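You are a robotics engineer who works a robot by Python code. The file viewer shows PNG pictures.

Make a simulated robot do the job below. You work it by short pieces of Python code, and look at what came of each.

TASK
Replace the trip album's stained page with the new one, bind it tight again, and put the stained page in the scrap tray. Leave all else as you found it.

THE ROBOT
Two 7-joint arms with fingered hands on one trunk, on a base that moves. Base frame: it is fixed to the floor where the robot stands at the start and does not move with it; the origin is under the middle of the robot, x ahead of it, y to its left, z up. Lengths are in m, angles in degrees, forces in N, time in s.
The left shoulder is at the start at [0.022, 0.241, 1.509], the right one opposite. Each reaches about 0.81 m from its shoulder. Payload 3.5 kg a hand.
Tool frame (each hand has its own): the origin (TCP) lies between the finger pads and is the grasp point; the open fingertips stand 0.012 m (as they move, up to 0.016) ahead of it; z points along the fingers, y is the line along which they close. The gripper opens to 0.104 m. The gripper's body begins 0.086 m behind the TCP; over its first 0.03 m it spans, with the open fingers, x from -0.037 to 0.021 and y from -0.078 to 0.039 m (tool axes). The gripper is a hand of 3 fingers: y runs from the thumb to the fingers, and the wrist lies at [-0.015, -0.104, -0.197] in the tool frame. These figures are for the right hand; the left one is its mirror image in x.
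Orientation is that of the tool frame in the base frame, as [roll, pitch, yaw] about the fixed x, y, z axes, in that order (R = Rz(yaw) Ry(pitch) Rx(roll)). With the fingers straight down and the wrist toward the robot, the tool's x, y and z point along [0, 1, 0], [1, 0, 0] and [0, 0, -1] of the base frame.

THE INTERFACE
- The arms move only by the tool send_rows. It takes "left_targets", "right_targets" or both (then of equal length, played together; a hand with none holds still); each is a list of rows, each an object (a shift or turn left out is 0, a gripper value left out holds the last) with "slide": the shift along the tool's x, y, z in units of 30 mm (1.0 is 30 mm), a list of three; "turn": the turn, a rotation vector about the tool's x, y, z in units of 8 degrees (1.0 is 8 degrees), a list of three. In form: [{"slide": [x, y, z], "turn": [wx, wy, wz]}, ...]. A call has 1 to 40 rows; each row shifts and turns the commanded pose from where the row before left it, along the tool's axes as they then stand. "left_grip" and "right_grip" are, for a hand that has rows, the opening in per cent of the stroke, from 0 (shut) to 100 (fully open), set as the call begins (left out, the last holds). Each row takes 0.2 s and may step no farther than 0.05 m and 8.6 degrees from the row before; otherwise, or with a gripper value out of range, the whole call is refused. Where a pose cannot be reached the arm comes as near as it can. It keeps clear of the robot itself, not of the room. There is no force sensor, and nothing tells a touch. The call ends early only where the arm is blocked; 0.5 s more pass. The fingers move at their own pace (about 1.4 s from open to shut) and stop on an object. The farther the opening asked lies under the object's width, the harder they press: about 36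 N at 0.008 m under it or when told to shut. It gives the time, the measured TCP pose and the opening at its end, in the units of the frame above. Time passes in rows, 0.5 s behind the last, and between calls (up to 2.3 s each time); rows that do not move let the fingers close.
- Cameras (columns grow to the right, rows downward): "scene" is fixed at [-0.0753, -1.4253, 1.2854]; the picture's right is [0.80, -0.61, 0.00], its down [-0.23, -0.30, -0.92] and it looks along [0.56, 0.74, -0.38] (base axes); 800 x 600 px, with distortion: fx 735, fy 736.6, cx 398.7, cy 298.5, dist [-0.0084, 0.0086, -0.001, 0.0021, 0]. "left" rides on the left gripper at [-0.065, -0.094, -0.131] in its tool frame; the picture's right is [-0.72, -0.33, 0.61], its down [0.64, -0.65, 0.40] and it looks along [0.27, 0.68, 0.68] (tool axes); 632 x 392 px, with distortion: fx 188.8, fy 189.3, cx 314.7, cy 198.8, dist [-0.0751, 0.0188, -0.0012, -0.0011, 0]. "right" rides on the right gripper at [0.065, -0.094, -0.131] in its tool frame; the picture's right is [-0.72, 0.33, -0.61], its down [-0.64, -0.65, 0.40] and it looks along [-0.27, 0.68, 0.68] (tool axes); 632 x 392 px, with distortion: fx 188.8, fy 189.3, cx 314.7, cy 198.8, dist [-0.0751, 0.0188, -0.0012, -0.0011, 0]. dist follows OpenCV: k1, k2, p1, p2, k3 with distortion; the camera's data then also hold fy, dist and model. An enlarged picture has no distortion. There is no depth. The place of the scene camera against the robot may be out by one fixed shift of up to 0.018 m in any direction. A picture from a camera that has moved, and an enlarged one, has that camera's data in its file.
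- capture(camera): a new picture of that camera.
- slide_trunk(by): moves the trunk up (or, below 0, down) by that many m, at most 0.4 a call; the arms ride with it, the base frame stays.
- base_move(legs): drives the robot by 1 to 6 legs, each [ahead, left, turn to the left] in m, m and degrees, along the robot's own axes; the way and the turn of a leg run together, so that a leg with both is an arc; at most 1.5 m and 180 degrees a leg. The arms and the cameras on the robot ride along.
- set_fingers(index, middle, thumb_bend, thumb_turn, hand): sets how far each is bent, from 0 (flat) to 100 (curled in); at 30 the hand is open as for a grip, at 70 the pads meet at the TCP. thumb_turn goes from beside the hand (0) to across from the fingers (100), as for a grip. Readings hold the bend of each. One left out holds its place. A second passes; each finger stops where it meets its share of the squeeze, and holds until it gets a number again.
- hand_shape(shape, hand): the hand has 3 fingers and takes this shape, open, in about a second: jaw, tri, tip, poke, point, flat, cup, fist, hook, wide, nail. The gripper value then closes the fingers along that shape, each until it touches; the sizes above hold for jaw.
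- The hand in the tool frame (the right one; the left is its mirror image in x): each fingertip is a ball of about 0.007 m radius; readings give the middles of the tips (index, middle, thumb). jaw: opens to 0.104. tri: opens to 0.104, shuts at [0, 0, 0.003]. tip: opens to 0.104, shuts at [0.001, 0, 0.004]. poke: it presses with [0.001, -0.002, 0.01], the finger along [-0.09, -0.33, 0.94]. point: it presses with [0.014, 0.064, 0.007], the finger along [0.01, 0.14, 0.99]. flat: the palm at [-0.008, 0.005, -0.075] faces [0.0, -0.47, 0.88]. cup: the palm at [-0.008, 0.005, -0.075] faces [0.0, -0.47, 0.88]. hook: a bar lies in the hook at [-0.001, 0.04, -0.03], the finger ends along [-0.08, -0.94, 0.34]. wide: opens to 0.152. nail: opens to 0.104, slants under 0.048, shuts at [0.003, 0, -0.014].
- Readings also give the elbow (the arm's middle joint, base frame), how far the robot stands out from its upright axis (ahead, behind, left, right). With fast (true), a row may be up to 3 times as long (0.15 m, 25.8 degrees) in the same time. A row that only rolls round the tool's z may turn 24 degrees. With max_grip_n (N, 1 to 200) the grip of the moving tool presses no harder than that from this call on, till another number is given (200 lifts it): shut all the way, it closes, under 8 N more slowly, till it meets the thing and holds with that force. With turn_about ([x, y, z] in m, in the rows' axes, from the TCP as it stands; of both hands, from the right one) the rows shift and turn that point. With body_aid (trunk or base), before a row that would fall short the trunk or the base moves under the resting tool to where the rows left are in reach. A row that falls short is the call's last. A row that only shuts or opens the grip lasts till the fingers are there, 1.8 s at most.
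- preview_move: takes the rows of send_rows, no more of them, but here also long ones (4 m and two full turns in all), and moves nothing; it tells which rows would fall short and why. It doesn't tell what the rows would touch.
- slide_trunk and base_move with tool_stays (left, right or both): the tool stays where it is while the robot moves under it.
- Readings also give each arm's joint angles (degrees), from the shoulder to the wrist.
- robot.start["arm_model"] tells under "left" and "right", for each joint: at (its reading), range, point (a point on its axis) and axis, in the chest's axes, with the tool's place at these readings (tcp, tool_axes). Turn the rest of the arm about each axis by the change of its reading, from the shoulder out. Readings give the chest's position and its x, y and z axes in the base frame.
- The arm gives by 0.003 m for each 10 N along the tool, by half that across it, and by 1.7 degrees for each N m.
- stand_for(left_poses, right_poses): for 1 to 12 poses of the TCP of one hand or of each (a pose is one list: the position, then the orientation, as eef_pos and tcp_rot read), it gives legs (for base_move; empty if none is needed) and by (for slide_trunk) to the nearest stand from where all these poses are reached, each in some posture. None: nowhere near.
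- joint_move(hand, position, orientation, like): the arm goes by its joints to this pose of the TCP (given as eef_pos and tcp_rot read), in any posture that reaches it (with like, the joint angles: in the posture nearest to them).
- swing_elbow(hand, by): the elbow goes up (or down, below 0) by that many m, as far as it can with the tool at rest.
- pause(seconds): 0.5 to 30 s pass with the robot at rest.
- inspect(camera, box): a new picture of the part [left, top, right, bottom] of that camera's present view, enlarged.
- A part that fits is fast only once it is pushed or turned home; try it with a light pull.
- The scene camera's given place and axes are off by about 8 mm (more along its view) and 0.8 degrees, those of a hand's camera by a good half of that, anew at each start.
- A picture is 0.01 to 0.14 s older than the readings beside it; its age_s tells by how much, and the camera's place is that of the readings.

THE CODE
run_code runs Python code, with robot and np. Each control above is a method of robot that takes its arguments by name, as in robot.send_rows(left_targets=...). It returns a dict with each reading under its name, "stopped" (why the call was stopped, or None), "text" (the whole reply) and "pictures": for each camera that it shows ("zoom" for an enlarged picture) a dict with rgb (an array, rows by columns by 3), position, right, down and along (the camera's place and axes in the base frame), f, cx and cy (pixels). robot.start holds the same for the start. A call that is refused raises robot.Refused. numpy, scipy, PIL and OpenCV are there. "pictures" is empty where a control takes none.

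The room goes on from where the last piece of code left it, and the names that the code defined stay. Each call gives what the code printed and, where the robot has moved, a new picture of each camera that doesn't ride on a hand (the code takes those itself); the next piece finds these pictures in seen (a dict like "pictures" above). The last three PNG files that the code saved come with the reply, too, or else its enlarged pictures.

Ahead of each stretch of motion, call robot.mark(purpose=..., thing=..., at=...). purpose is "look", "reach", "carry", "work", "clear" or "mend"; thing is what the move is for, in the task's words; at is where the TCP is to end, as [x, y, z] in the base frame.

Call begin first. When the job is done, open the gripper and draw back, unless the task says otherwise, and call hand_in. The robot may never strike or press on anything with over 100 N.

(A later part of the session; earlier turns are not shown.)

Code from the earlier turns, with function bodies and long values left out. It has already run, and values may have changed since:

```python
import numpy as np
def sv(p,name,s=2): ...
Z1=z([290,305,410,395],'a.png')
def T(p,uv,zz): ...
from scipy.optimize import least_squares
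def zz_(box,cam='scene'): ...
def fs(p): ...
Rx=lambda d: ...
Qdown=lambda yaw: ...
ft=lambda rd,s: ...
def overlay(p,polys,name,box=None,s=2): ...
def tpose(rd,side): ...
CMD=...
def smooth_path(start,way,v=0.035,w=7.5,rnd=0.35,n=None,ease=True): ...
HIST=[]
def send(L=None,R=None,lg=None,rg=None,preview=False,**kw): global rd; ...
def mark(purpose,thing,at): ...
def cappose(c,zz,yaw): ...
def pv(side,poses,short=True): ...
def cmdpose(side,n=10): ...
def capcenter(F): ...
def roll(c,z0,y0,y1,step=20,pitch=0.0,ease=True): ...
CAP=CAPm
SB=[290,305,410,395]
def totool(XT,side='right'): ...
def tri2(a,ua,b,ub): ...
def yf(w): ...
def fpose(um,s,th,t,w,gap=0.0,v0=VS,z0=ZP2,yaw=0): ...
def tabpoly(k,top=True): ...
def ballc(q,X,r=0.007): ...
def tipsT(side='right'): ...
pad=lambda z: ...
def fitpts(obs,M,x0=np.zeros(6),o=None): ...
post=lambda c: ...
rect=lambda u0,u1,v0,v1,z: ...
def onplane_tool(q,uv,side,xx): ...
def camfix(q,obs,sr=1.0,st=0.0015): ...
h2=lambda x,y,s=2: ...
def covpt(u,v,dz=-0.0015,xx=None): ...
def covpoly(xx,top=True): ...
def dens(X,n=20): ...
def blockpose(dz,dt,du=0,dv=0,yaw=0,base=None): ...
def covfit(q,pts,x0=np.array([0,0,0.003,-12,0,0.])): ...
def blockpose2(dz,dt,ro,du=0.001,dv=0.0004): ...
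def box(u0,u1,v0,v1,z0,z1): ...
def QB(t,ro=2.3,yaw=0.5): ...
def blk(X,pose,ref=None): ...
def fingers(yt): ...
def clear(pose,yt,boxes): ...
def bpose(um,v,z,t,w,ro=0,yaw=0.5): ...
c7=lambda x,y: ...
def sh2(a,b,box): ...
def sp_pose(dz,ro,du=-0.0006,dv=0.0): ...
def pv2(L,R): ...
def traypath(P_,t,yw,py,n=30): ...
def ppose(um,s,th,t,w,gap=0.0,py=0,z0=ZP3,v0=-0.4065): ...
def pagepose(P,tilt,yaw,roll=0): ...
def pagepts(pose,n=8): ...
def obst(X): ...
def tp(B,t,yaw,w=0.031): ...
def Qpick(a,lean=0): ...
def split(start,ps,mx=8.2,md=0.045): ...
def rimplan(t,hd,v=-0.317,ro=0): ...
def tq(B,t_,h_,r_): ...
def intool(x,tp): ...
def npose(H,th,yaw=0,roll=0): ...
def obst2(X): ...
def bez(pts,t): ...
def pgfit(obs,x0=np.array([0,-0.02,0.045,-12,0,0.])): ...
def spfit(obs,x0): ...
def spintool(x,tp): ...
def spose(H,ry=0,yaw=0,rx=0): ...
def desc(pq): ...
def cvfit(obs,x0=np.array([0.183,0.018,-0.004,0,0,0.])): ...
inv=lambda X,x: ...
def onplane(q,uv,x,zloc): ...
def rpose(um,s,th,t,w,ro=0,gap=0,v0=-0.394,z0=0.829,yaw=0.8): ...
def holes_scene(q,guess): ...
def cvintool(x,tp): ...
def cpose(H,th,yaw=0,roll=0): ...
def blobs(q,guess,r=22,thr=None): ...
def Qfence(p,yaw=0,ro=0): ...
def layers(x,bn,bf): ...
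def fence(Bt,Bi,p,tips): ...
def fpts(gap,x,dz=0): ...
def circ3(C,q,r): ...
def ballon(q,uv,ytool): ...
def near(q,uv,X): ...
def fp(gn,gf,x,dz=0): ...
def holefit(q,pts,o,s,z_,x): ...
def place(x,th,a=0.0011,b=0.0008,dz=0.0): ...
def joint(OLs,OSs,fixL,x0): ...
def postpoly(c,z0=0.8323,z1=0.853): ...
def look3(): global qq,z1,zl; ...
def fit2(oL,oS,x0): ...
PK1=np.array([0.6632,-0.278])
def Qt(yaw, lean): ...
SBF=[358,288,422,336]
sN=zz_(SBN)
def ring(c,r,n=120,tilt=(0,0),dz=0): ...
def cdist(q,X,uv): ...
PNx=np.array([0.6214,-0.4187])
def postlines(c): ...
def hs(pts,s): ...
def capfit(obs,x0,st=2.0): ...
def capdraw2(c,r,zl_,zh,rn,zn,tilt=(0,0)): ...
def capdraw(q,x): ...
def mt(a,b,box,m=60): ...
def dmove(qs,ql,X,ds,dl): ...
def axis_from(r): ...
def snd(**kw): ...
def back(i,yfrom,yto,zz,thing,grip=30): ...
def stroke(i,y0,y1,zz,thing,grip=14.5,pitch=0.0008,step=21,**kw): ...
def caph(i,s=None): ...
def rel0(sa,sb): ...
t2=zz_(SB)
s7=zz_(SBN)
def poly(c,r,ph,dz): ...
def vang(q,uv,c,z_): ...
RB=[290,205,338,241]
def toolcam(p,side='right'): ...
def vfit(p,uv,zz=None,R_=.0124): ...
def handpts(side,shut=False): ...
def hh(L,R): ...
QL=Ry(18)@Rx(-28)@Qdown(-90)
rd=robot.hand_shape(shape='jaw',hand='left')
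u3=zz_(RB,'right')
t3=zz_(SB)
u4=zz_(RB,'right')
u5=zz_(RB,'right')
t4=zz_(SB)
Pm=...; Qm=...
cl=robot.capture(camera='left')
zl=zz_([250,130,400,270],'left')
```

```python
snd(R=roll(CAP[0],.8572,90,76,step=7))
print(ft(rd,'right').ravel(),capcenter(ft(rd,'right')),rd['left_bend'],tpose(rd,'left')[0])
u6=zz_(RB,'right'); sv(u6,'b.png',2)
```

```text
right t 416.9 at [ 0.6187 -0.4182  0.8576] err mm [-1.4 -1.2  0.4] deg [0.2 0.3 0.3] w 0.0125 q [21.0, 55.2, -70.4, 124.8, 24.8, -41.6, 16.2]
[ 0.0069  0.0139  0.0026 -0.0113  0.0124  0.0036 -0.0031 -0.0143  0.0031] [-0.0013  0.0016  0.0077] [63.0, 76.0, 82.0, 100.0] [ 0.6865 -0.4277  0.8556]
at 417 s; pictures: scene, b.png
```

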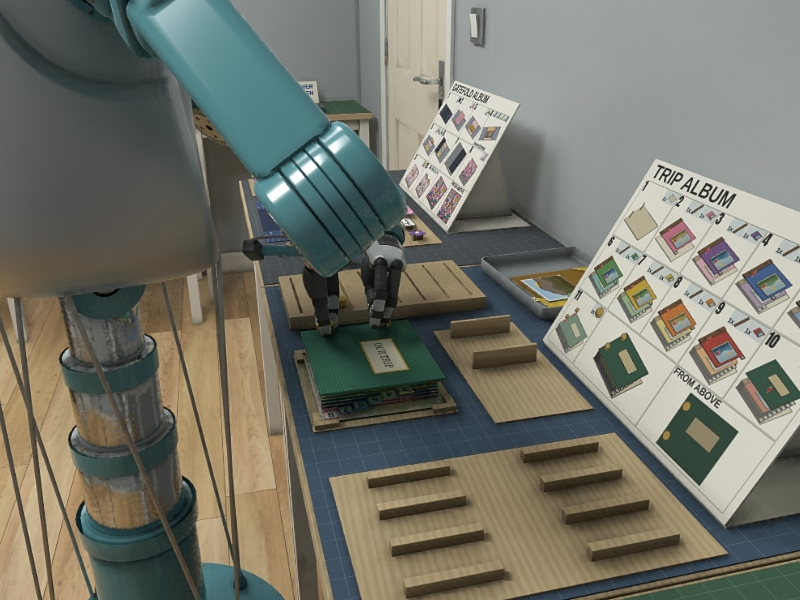

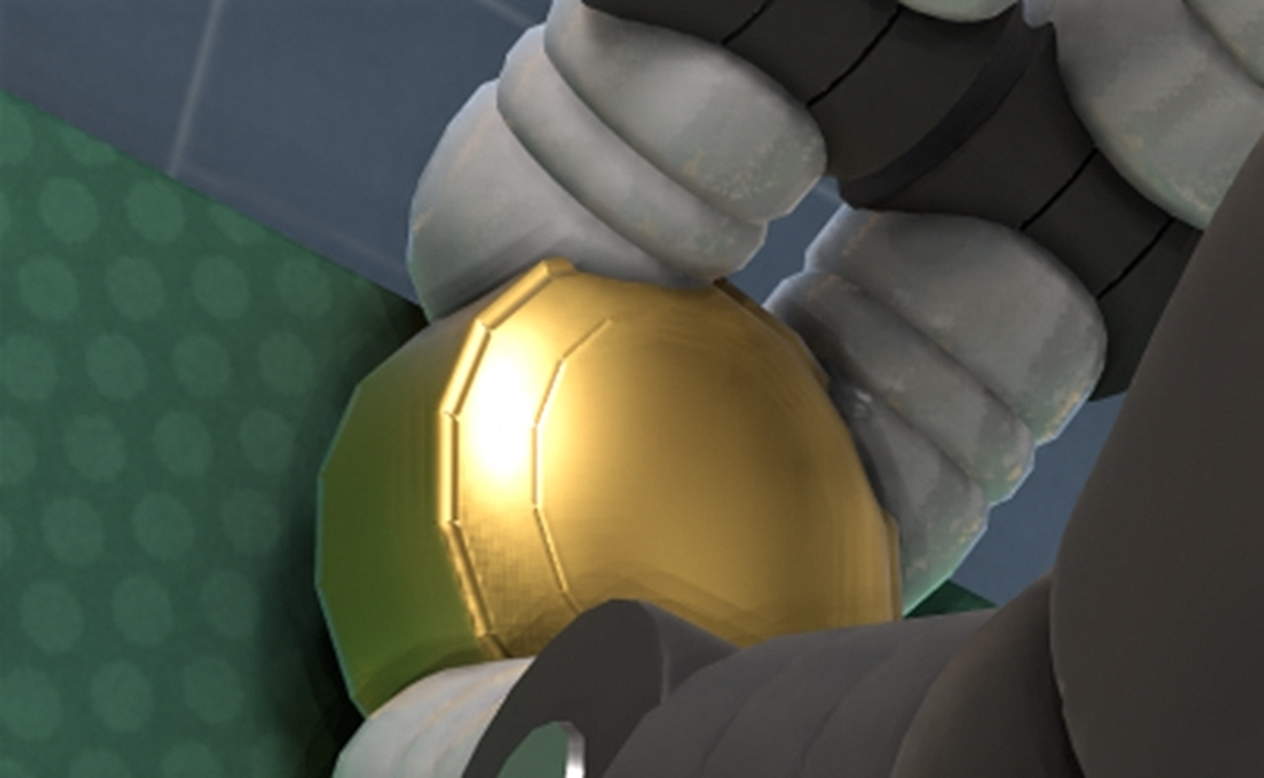

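```python
v6=vfit(u6,hs([(546,259),(476,321),(439,413),(441,527),(477,640),(720,279),(801,338),(898,526)],2),zz=-.0027)
# the cap's facet angle in the table frame at the start (Z1), and before/after, from the scene pictures
def sphase(p,uvs,c,z_=0.859):
    q=fs(p); X=np.array([T(q,u_,z_) for u_ in uvs])[:,:2]
    cc=least_squares(lambda c_:np.linalg.norm(X-c_,axis=1)-.0124,c).x; a=np.arctan2(*(X-cc).T[::-1]); return np.degrees(np.angle(np.exp(16j*a).sum())/16).round(1),cc,np.degrees(a).round(1)
print('Z1',sphase(Z1,hs([(57,258),(108,316),(203,362),(327,381),(470,372),(600,345),(706,295),(767,238),(768,188),(718,128),(62,202),(128,142)],6)+[170,85],PNx))
print('s7',sphase(s7,hs([(70,357),(135,441),(277,505),(457,543),(677,541),(885,504),(1190,265),(1122,177),(97,262),(205,177)],5)+[240,275],PNx))
```

```text
cap in tool mm [-1.68  0.55 -2.76] phase 7.4 rms 1.30
Z1 (np.float64(0.1), array([ 0.6216, -0.4186]), array([ 177.5, -157.6, -133.3, -112. ,  -89.6,  -67.4,  -43. ,  -20. ,   -0.9,   24.1,  156.1,  132. ]))
s7 (np.float64(-3.8), array([ 0.6212, -0.4175]), array([ 176.9, -160.6, -137.9, -116.4,  -94.1,  -71.8,   -4.7,   18.9,  153.6,  130.9]))
at 417 s; pictures: none, as the robot has not moved
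```

```python
print([round(hh(tpose(rd,'left'),cappose(CAP[0],.857,y))) for y in (76,70,66)])
snd(R=roll(CAP[0],.8572,76,68,step=8,ease=False)*1)
print(ft(rd,'right').ravel(),capcenter(ft(rd,'right')),rd['left_bend'],tpose(rd,'left')[0])
u7=zz_(RB,'right'); sv(u7,'b.png',2)
```

```text
[16, 12, 9]
right t 419.7 at [ 0.6202 -0.4169  0.8575] err mm [ 0.1 -0.   0.3] deg [0.1 0.3 0.6] w 0.0121 q [15.6, 53.8, -66.3, 126.4, 16.5, -45.5, 25.3]
[ 0.0052  0.014   0.0041 -0.0113  0.0124  0.0036 -0.0008 -0.0142  0.0033] [-0.0019  0.0015  0.0074] [63.0, 76.0, 82.0, 100.0] [ 0.6864 -0.4279  0.8556]
at 420 s; pictures: scene, b.png
```

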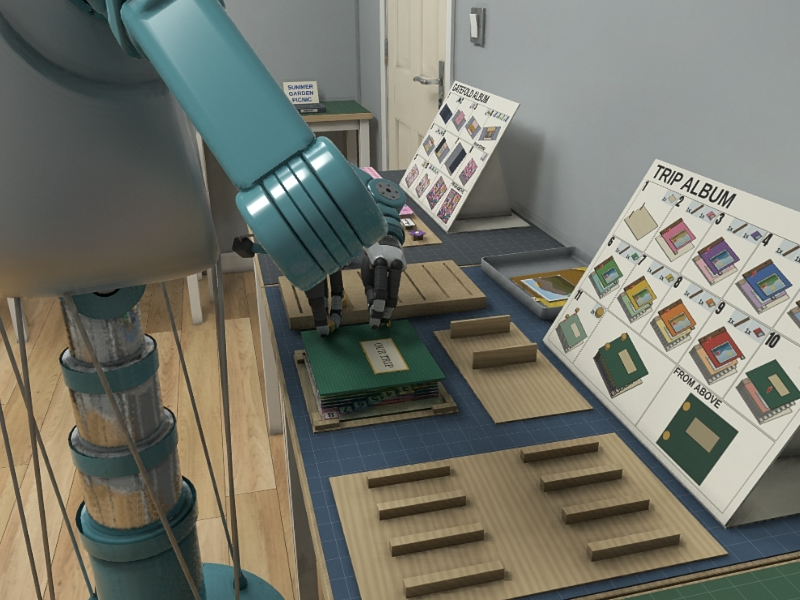

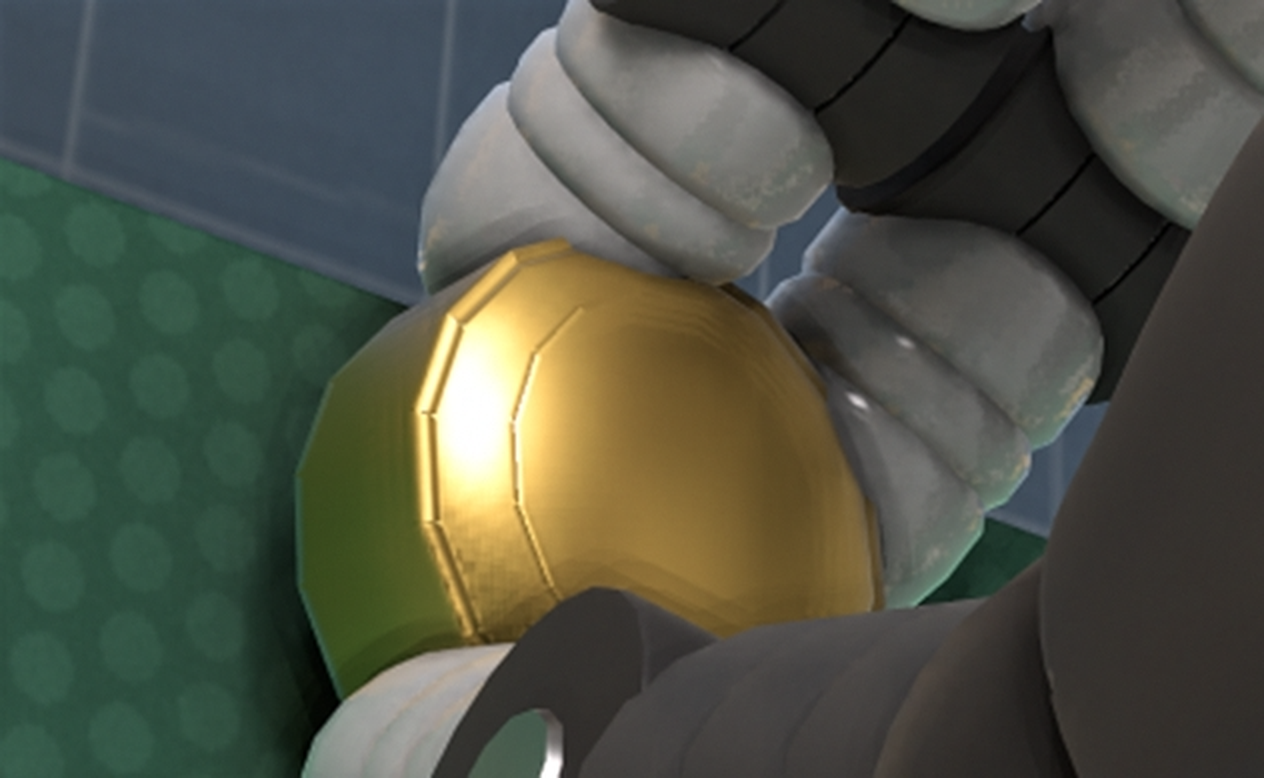

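```python
v7=vfit(u7,hs([(514,249),(447,314),(416,410),(423,523),(462,637),(762,302),(879,521)],2),zz=-.0027)
def lowfit(p,uv,x0):
    return vfit(p,uv,zz=x0)
for u_,pts in ((u4,[(333,392),(301,487),(311,596)]),(u5,[(390,351),(338,436),(320,536),(341,652)]),(u6,[(357,384),(319,473),(315,583),(352,697)]),(u7,[(329,381),(296,474),(298,583),(339,697)])):
    vfit(u_,hs(pts,2),zz=.006)
```

```text
cap in tool mm [-0.4   0.25 -2.93] phase 5.0 rms 2.99
cap in tool mm [-0.81  0.77  6.08] phase 1.8 rms 0.87
cap in tool mm [-1.77  0.84  5.91] phase -6.3 rms 0.99
cap in tool mm [-1.52  0.56  6.  ] phase 7.4 rms 0.30
cap in tool mm [-0.42  0.54  6.06] phase 4.2 rms 0.51
at 420 s; pictures: none, as the robot has not moved
```

```python
zz=0.858
ps=roll(CAP[0],zz,68,112,step=16)
mark('reach','near screw cap',ps[-1][0]); snd(R=[CMD['right'],(CMD['right'][0]+[0,0,.0008],CMD['right'][1])]+ps,rg=27)
w0=zz_(RB,'right')
mark('work','near screw cap',cappose(CAP[0],zz,90)[0])
snd(R=[CMD['right']]*3+roll(CAP[0],zz,112,92,step=7),rg=9,max_grip_n=60)
print(ft(rd,'right').ravel(),capcenter(ft(rd,'right')),rd['left_bend'],tpose(rd,'left')[0])
w1=zz_(RB,'right'); sv(w0,'a.png',2); sv(w1,'b.png',2)
```

```text
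right t 422.7 at [ 0.6204 -0.4173  0.8592] err mm [-0.3 -0.1  1.2] deg [0.4 0.3 0.3] w 0.0272 q [47.4, 54.1, -91.4, 114.9, 72.2, -36.3, -40.1]
right t 425.8 at [ 0.615  -0.4171  0.8579] err mm [-5.3  0.  -0.1] deg [0.2 0.6 0.3] w 0.0149 q [35.4, 56.4, -82.7, 121.0, 44.5, -35.5, -5.4]
[ 0.0061  0.0118  0.0026 -0.0098  0.0173  0.0043 -0.0044 -0.0152  0.0022] [-0.0062  0.0019  0.0089] [63.0, 76.0, 82.0, 100.0] [ 0.6866 -0.4275  0.8555]
at 426 s; pictures: scene, a.png, b.png
```

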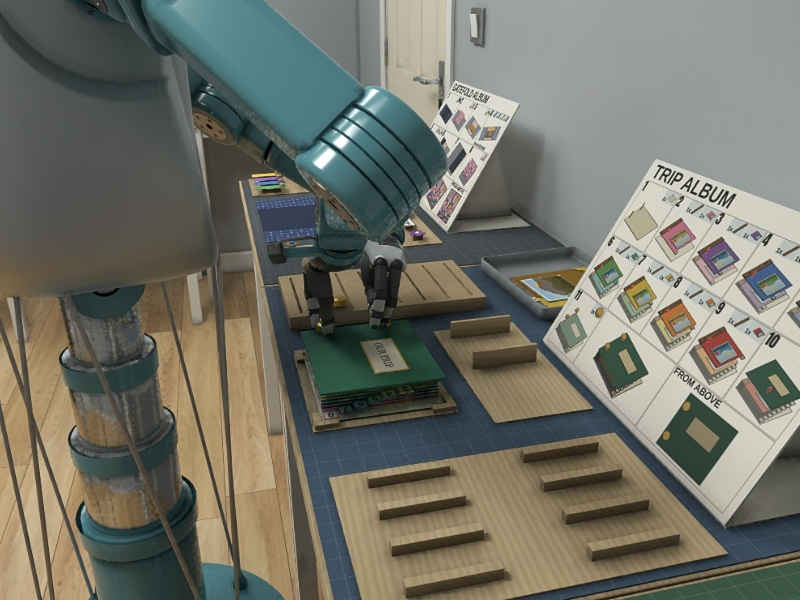

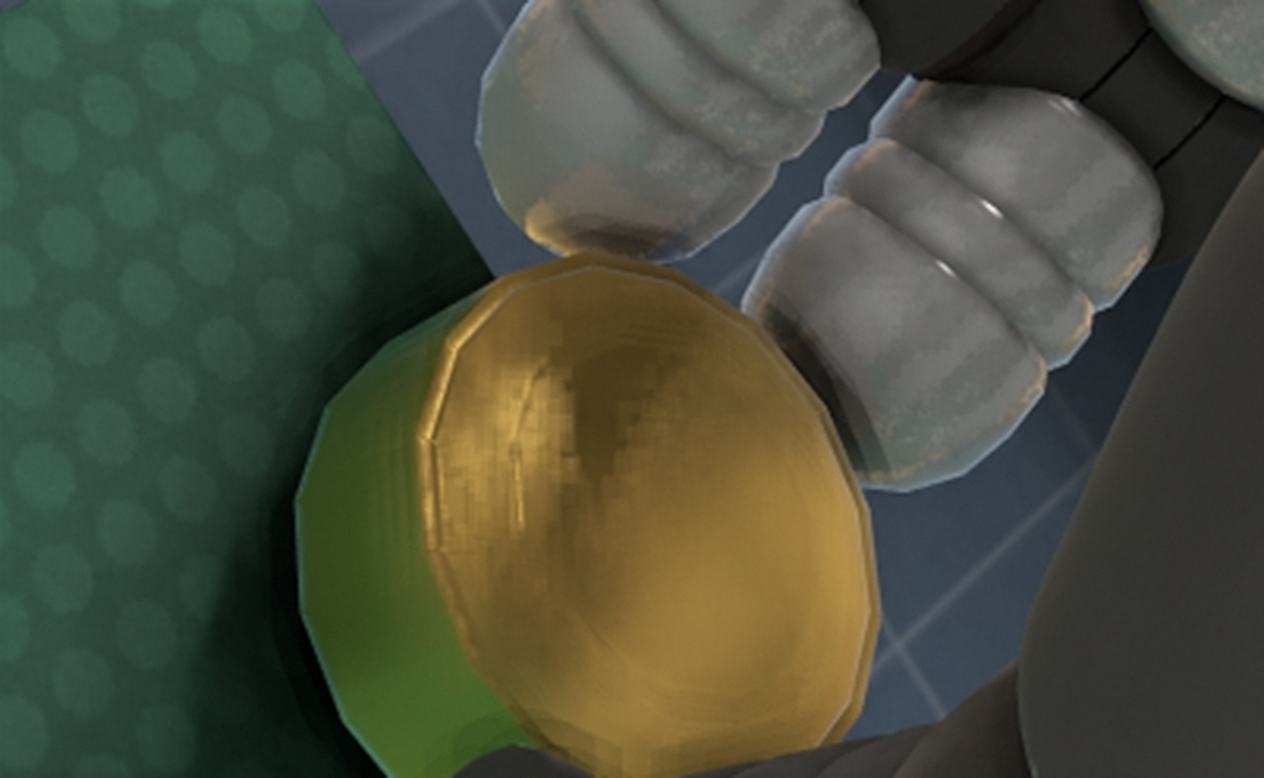

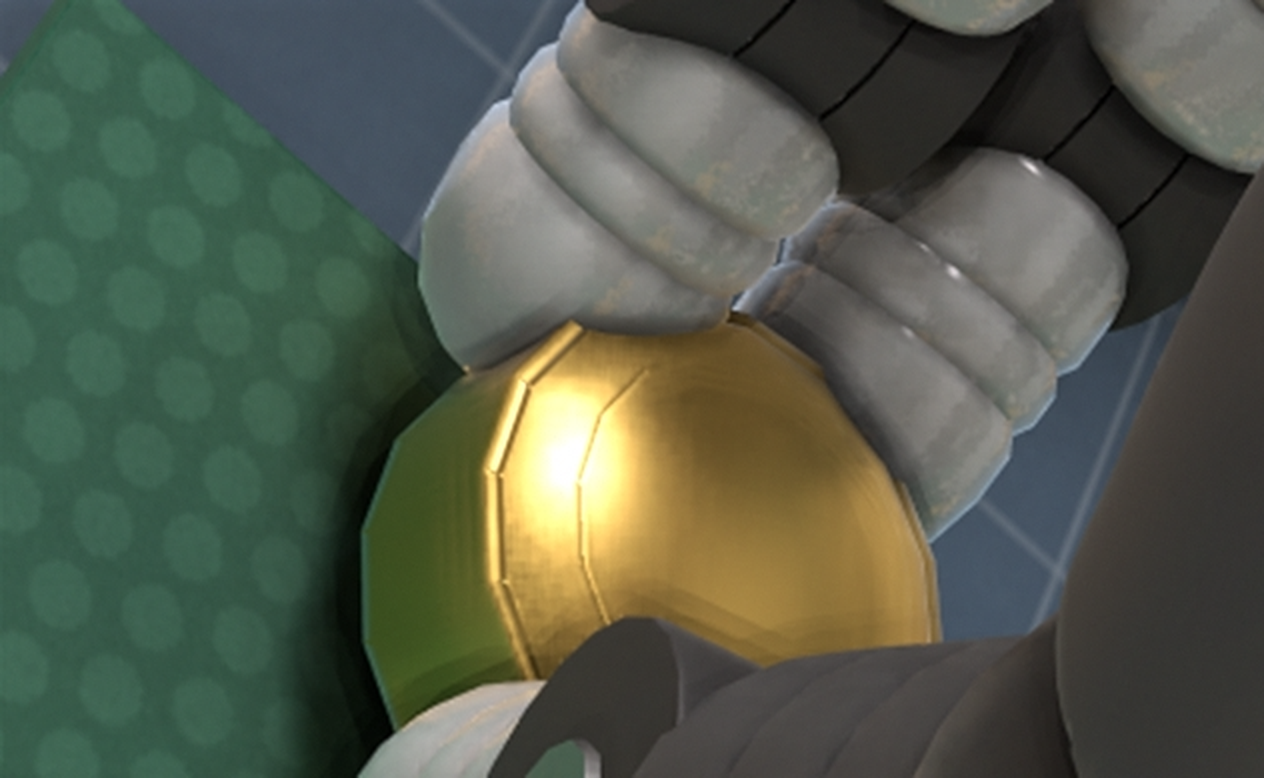

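```python
a0=vfit(w0,hs([(586,250),(502,275),(446,343),(419,439),(427,552),(676,268),(757,324),(825,406),(869,508),(880,618),(860,717)],2),zz=-.002)
vfit(w0,hs([(328,405),(294,499),(301,608),(341,717)],2),zz=.007)
a1=vfit(w1,hs([(518,379),(485,470),(491,584),(740,312),(820,365),(933,557)],2),zz=-.002)
vfit(w1,hs([(397,440),(362,528),(364,641)],2),zz=.007)
for k in (-2,-1):
    Q_=tpose(HIST[k][1],'right')[1]; print(np.degrees(np.arctan2(Q_[1,1],Q_[0,1])))
```

```text
cap in tool mm [-1.31  0.55 -1.62] phase 2.3 rms 1.04
cap in tool mm [-1.26  0.55  7.16] phase 3.2 rms 0.82
cap in tool mm [-4.79  1.11 -1.65] phase 4.0 rms 1.30
cap in tool mm [-4.75  0.79  7.03] phase 5.8 rms 0.59
112.32692072937402
92.32569905038125
at 426 s; pictures: none, as the robot has not moved
```

```python
OFF=np.array([-0.003,0.,0.])
CMD['left']=cmdpose('left'); CMD['right']=cmdpose('right'); print(CMD['left'][0],CMD['right'][0])
WAITP=(np.array([0.575,-0.135,0.93]),Qdown(-45))
wayL=[(CMD['left'][0]+[.004,.012,.04],QL),((0.665,-0.25,0.94),Rx(-15)@Qdown(-72)),WAITP]
pl=[CMD['left']]*2+split(CMD['left'],smooth_path(CMD['left'],wayL,v=0.04,w=7.5))
g1=cappose(PK1,0.8337,125); P0,Q0=CMD['right']
wayR=[(P0+[0,0,.032],Qdown(94)),((0.635,-0.36,0.892),Qdown(105)),(g1[0]+[-.003,-.008,.036],Qdown(122)),(g1[0]+[0,0,.012],g1[1])]
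pr=[CMD['right']]*3+split(CMD['right'],smooth_path(CMD['right'],wayR,v=0.016,w=7.5))+[(g1[0]+[0,0,.004],g1[1]),g1]
n_=max(len(pl),len(pr)); print(len(pl),len(pr),[round(hh(pl[min(k,len(pl)-1)],pr[min(k,len(pr)-1)])) for k in range(n_)]); print(pv2(pl,pr))
for P_,Q_ in pr: print(P_.round(4),round(np.degrees(np.arctan2(Q_[1,1],Q_[0,1]))))
```

```text
[ 0.6859 -0.4233  0.8493] [ 0.6189 -0.418   0.8584]
13 19 [30, 30, 28, 28, 24, 23, 25, 28, 37, 51, 68, 83, 86, 76, 68, 65, 65, 66, 68]
every row is in reach
[ 0.6189 -0.418   0.8584] 91
[ 0.6189 -0.418   0.8584] 91
[ 0.6189 -0.418   0.8584] 91
[ 0.6189 -0.418   0.8654] 92
[ 0.6189 -0.418   0.8787] 93
[ 0.6202 -0.4131  0.8894] 95
[ 0.6241 -0.3992  0.8909] 98
[ 0.6283 -0.3842  0.8913] 100
[ 0.6325 -0.3692  0.8913] 103
[ 0.6368 -0.3545  0.8895] 106
[ 0.6413 -0.3401  0.8859] 110
[ 0.6458 -0.3258  0.8815] 113
[ 0.6502 -0.3115  0.8771] 116
[ 0.6547 -0.2973  0.8726] 120
[ 0.6583 -0.2863  0.8646] 123
[ 0.6599 -0.2819  0.8523] 124
[ 0.6607 -0.2797  0.8457] 125
[ 0.6607 -0.2797  0.8377] 125
[ 0.6607 -0.2797  0.8337] 125
at 437 s; pictures: scene
```

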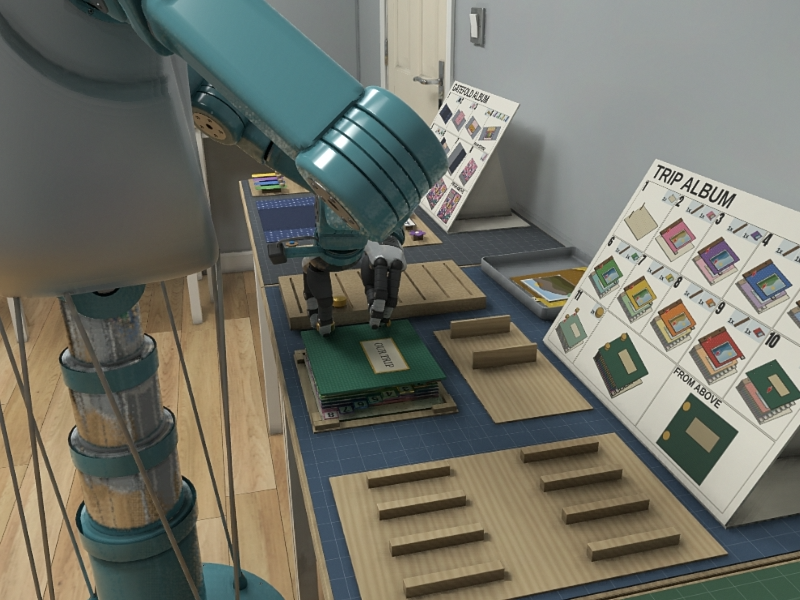

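```python
mark('reach','far screw cap',g1[0]); send(L=pl,R=pr,rg=36)
print(ft(rd,'left').ravel(),rd['left_bend'])
x1=zz_(RB,'right'); sv(x1,'b.png',2)
t5=zz_(SB); sv(t5,'a.png',1.5)
```

```text
left t 442.4 at [ 0.5747 -0.1358  0.9278] err mm [-0.3 -0.8 -2.2] deg [-0.2 -0.1  0. ] w 0.0 q [57.7, 61.4, -94.1, 127.8, 45.3, -37.3, 13.8]
right t 442.4 at [ 0.6601 -0.2783  0.8327] err mm [-0.7  1.4 -1. ] deg [0.  0.1 1.1] w 0.039 q [52.4, 23.4, -87.5, 82.7, 87.1, -48.8, -60.2]
[-0.0067  0.0049  0.0031  0.0111 -0.0018  0.0024  0.001   0.007  -0.0006] [71.0, 72.0, 70.0, 100.0]
at 444 s; pictures: scene, b.png, a.png
```

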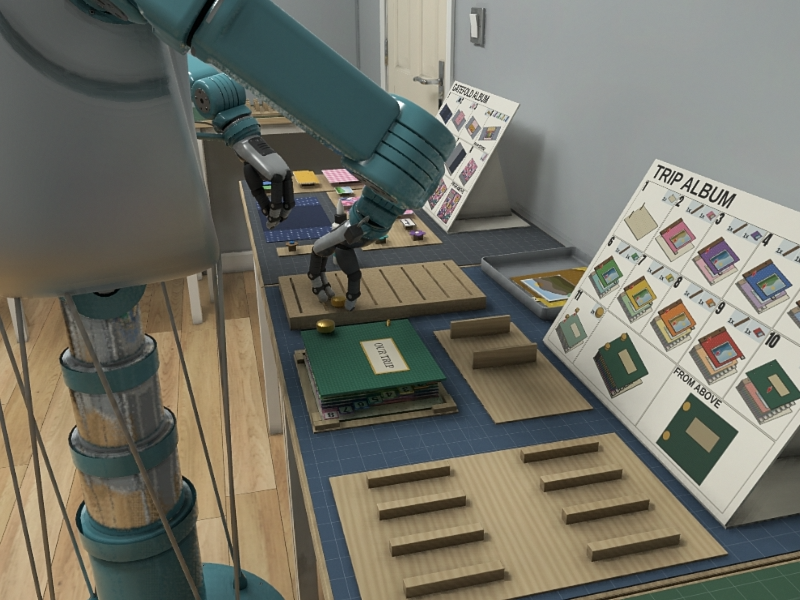

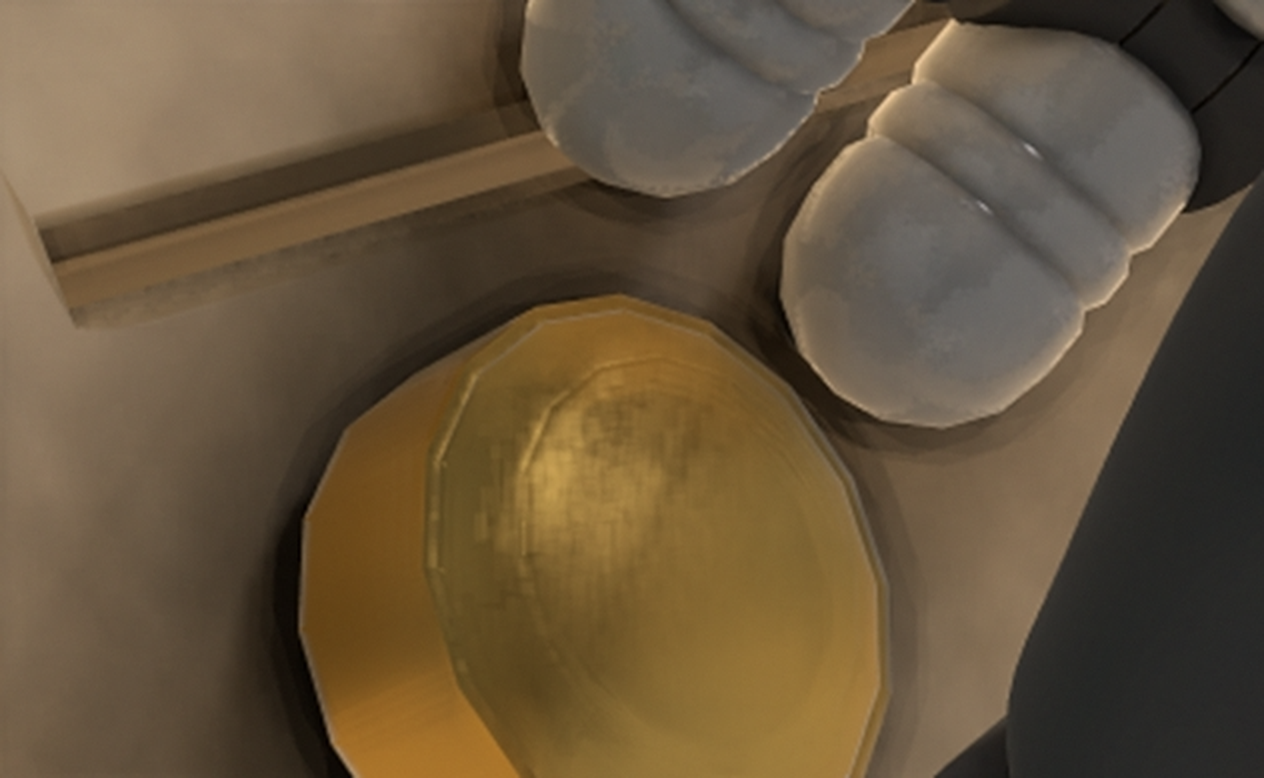

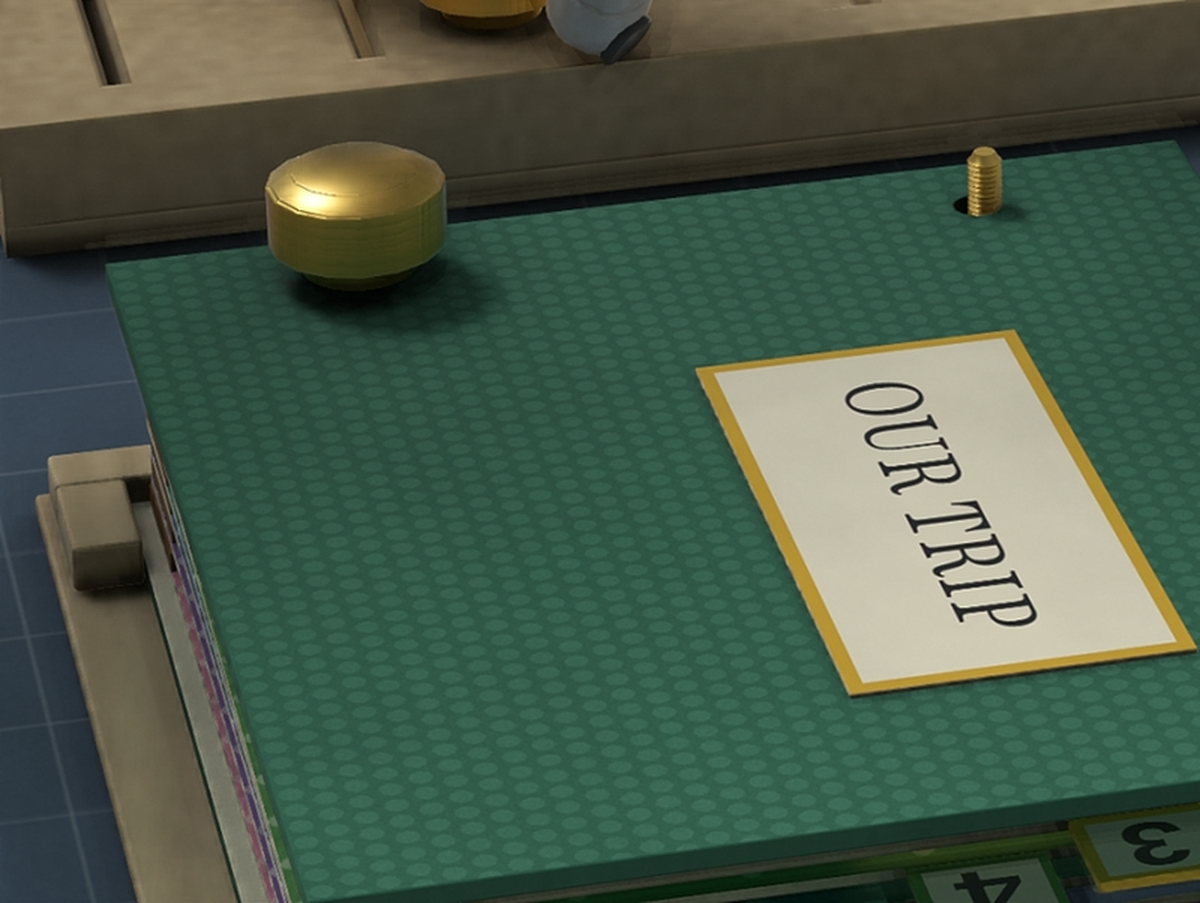

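```python
vfit(x1,hs([(624,294),(533,305),(467,366),(428,458),(424,568),(712,322),(792,389),(855,478),(888,582),(889,694)],2))
tf=T(fs(t5),h2(984,152.5,1.5),0.853); print('far post',tf)
print('near cap vs start',mt(Z1,t5,(185,100,295,200),m=12))
YW=190; h1_=(np.array([tf[0]-.0017,tf[1]-.0017,0.8685]),Qdown(YW))
mark('reach','far screw cap',g1[0]); send(L=[CMD['left']]*3,R=[CMD['right']]*3,rg=14.5,lg=12)
print(ft(rd,'right').ravel(),capcenter(ft(rd,'right')),ft(rd,'left').ravel())
way=[(g1[0]+[.002,-.006,.034],Qdown(131)),((0.70,-0.385,0.882),Qdown(172)),h1_]
pa=split(CMD['right'],smooth_path(CMD['right'],way,v=0.022,w=7.8,rnd=0.4)); print(len(pa),pv('right',pa))
mark('carry','far screw cap',h1_[0]-[0,0,.008]); send(R=pa)
print(ft(rd,'right').ravel(),capcenter(ft(rd,'right')))
LBF=[318,92,358,132]
f1=zz_(SBF); g1l=zz_(LBF,'left'); sv(f1,'a.png',1.5); sv(g1l,'b.png',2)
```

```text
cap in tool mm [-2.17 -1.65 -2.51] phase 8.8 rms 0.93
far post [ 0.7111 -0.4186  0.853 ]
near cap vs start [-2.22 -0.88  0.97]
left t 445.4 at [ 0.5746 -0.1358  0.9278] err mm [-0.4 -0.8 -2.2] deg [-0.2 -0.1  0. ] w 0.0111 q [57.7, 61.4, -94.1, 127.8, 45.3, -37.3, 13.8]
right t 445.4 at [ 0.6599 -0.2782  0.8322] err mm [-0.8  1.5 -1.5] deg [0.  0.1 1.1] w 0.0098 q [52.4, 23.4, -87.5, 82.6, 87.1, -48.8, -60.4]
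[ 0.006   0.0103  0.0031 -0.0109  0.013   0.0035 -0.0004 -0.009   0.002 ] [-0.0037  0.0037  0.0048] [-0.0061  0.013   0.0044  0.0107  0.0129  0.0034  0.0001 -0.0143  0.0029]
11 every row is in reach
right t 448.1 at [ 0.7104 -0.4198  0.869 ] err mm [1.  0.6 0.5] deg [0.2 0.  1.3] w 0.0154 q [63.5, 27.5, -92.4, 76.5, 99.0, -88.8, -125.2]
[ 0.006   0.0141  0.0042 -0.0105  0.0142  0.0044 -0.0004 -0.0148  0.0026] [-0.0023  0.0015  0.0081]
at 448 s; pictures: scene, a.png, b.png
```

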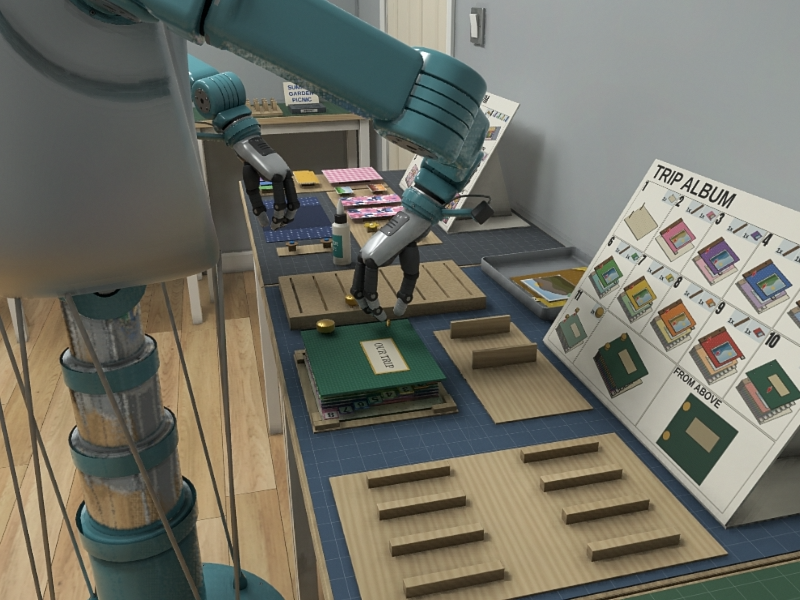

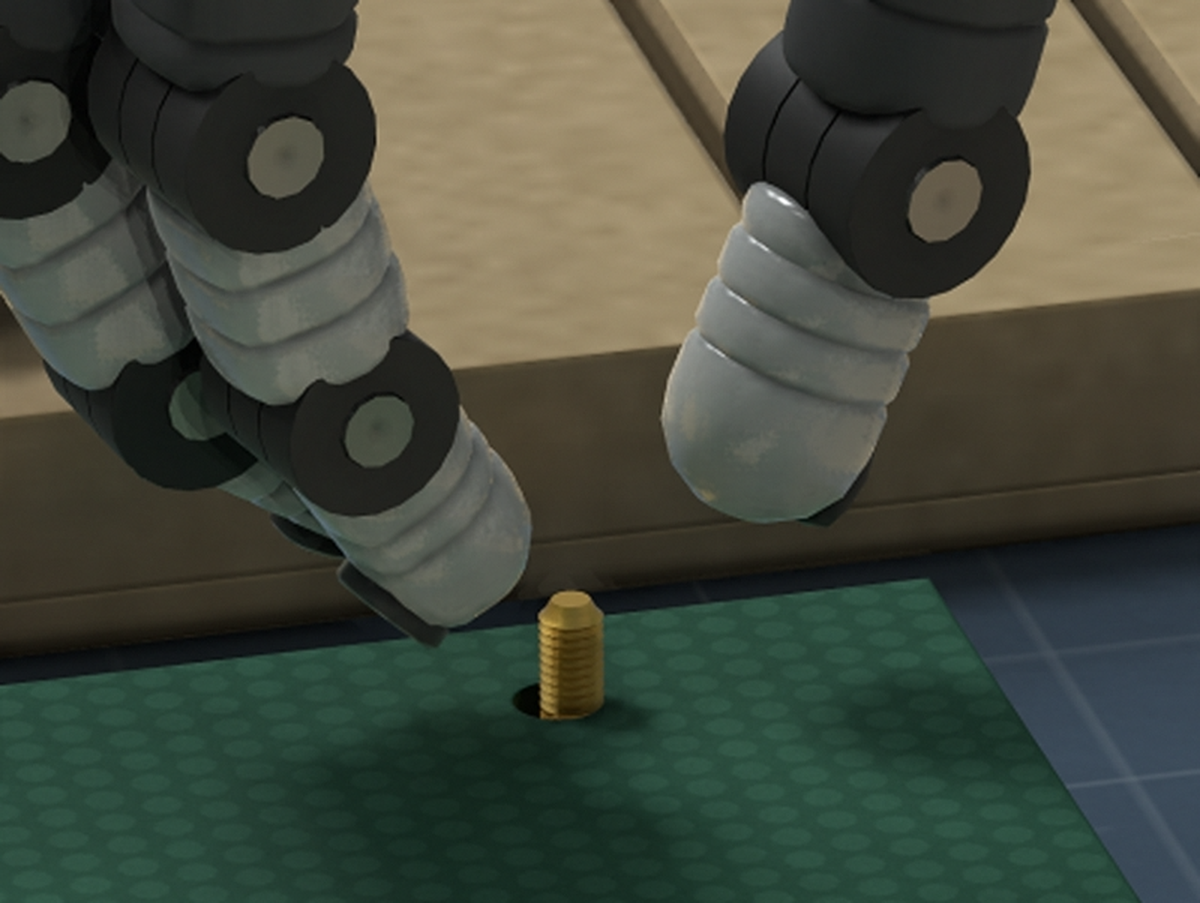

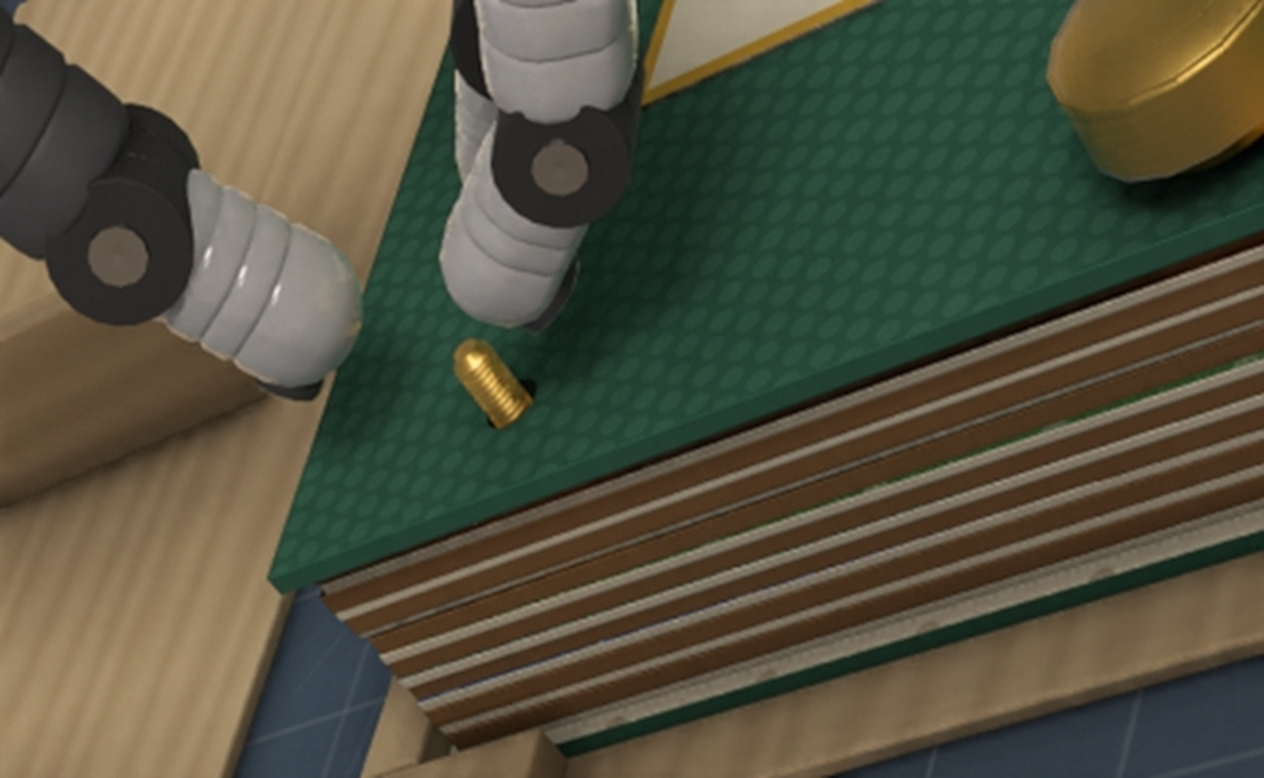

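```python
zc=fs(zz_([320,275,384,323])); sv(zc,'a.png',1.5)
zl=zz_([270,120,350,200],'left'); sv(zl,'b.png',2)
cr=robot.capture(camera='right')['pictures']['right']; sv(cr,'c.png',2)
```

```text
at 448 s; pictures: a.png, b.png, c.png
```

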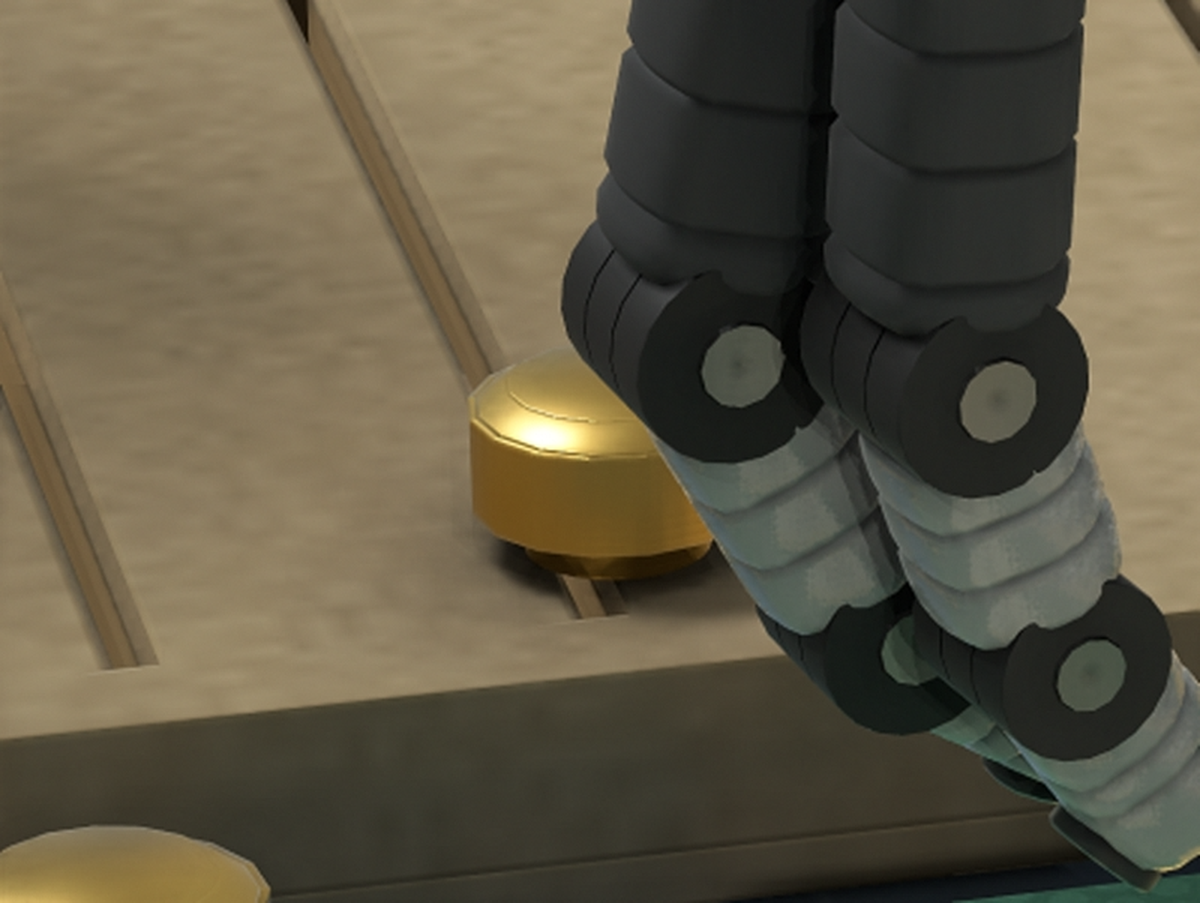

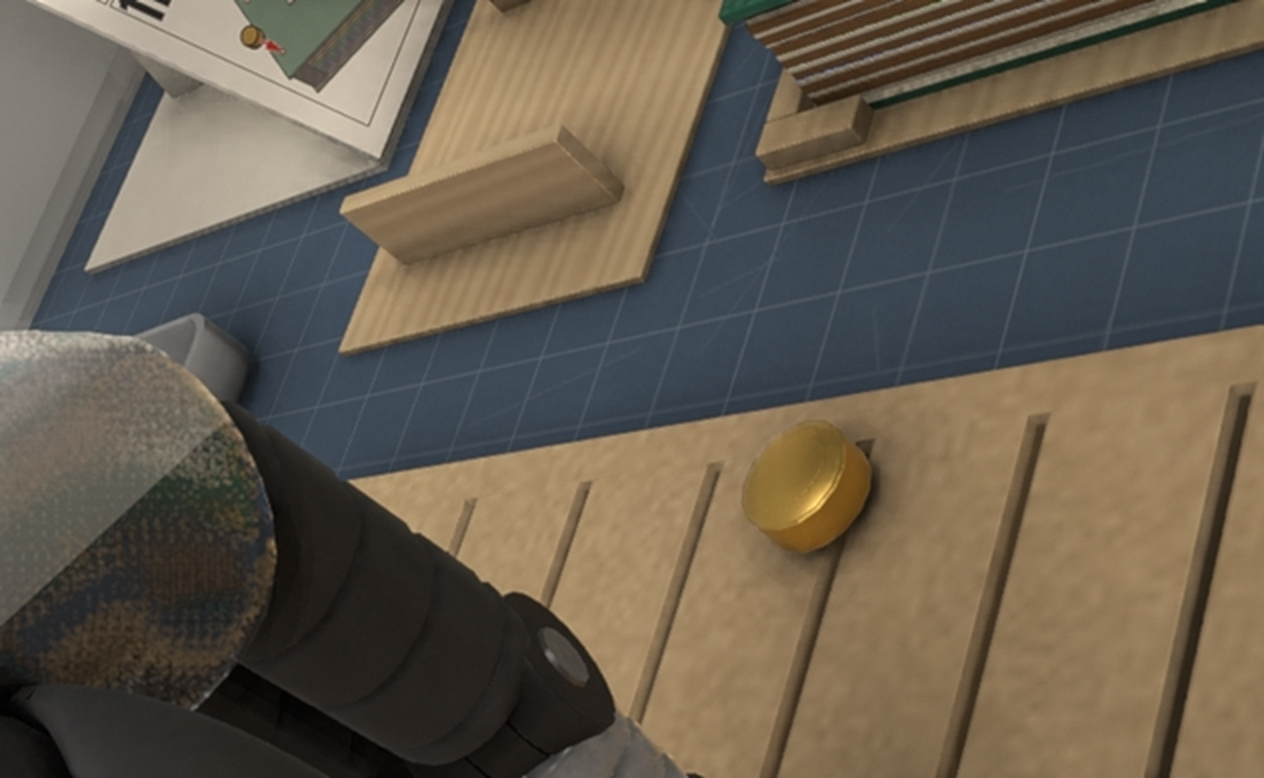

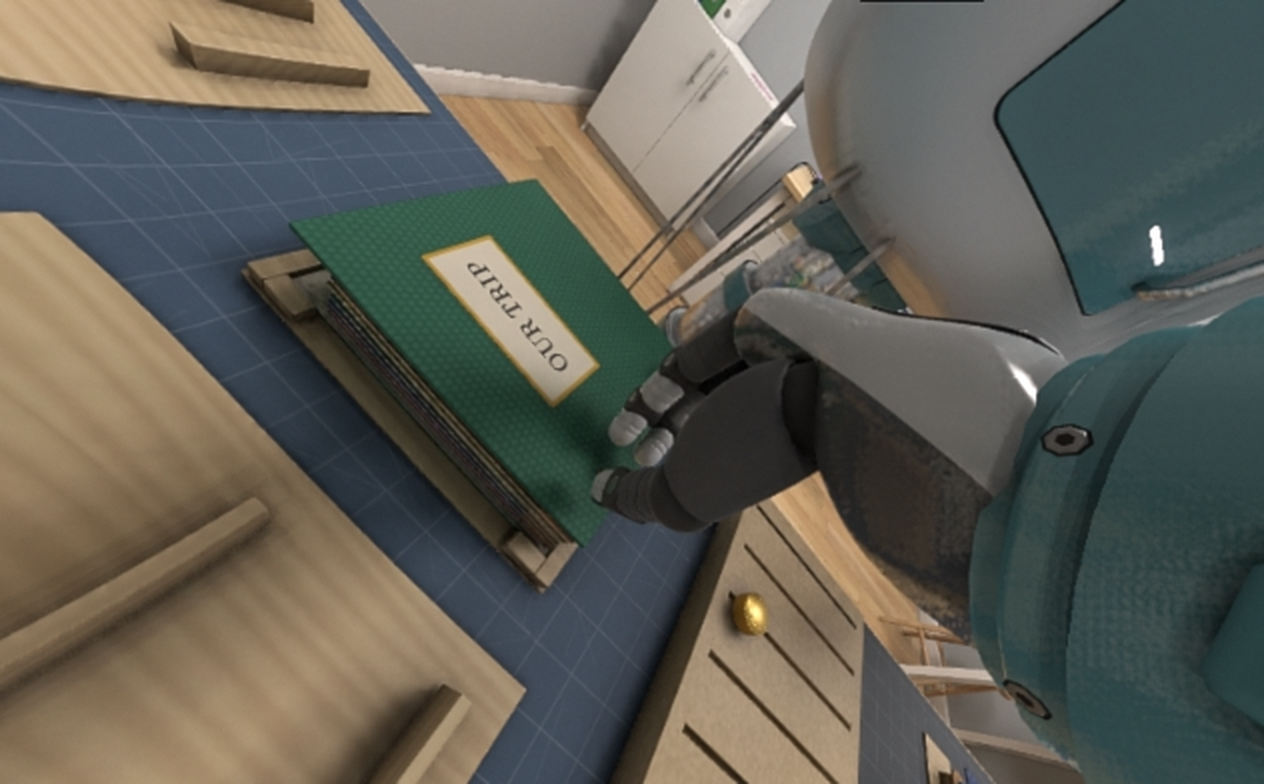

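```python
ph,cc,aa=sphase(zc,hs([(470,397),(472,416),(498,440),(540,456),(593,460),(648,456),(493,373)],1.5),np.array([0.684,-0.276]),z_=0.8341); print(ph,cc,aa)
phl,ccl,aal=sphase(zc,hs([(474,515),(500,538),(545,554),(597,558),(650,554),(700,543)],1.5),np.array([0.684,-0.276]),z_=0.8254); print(phl,ccl,aal)
# the same measure on the cap before it slid, where the hand camera had it too
sN_=fs(sN); print(sphase(sN,[(440,30),(441,47),(458,60),(487,68),(523,69),(560,65),(593,57),(620,45),(633,30)],PK1,z_=0.8341))
Pq,Qq=tpose(HIST[-3][1],'right'); print('hand cam, measured pose',(Pq+Qq@[-.00217,-.00165,0])[:2])
overlay(zc,capdraw2([*cc,0],.0124,.8254,.8341,.008,.8214),'a.png',box=(280,200,520,420),s=4)
```

```text
2.3 [ 0.6863 -0.2759] [ 159.2  178.8 -153.4 -129.7 -108.7  -87.   133.7]
3.7 [ 0.6861 -0.2765] [-179.4 -153.1 -128.5 -107.8  -86.9  -64.8]
(np.float64(7.9), array([ 0.6633, -0.2778]), array([ 163.8, -169.8, -147.3, -126.3, -105.6,  -83.3,  -60.6,  -37.3,  -14.3]))
hand cam, measured pose [ 0.6628 -0.2783]
at 448 s; pictures: a.png
```

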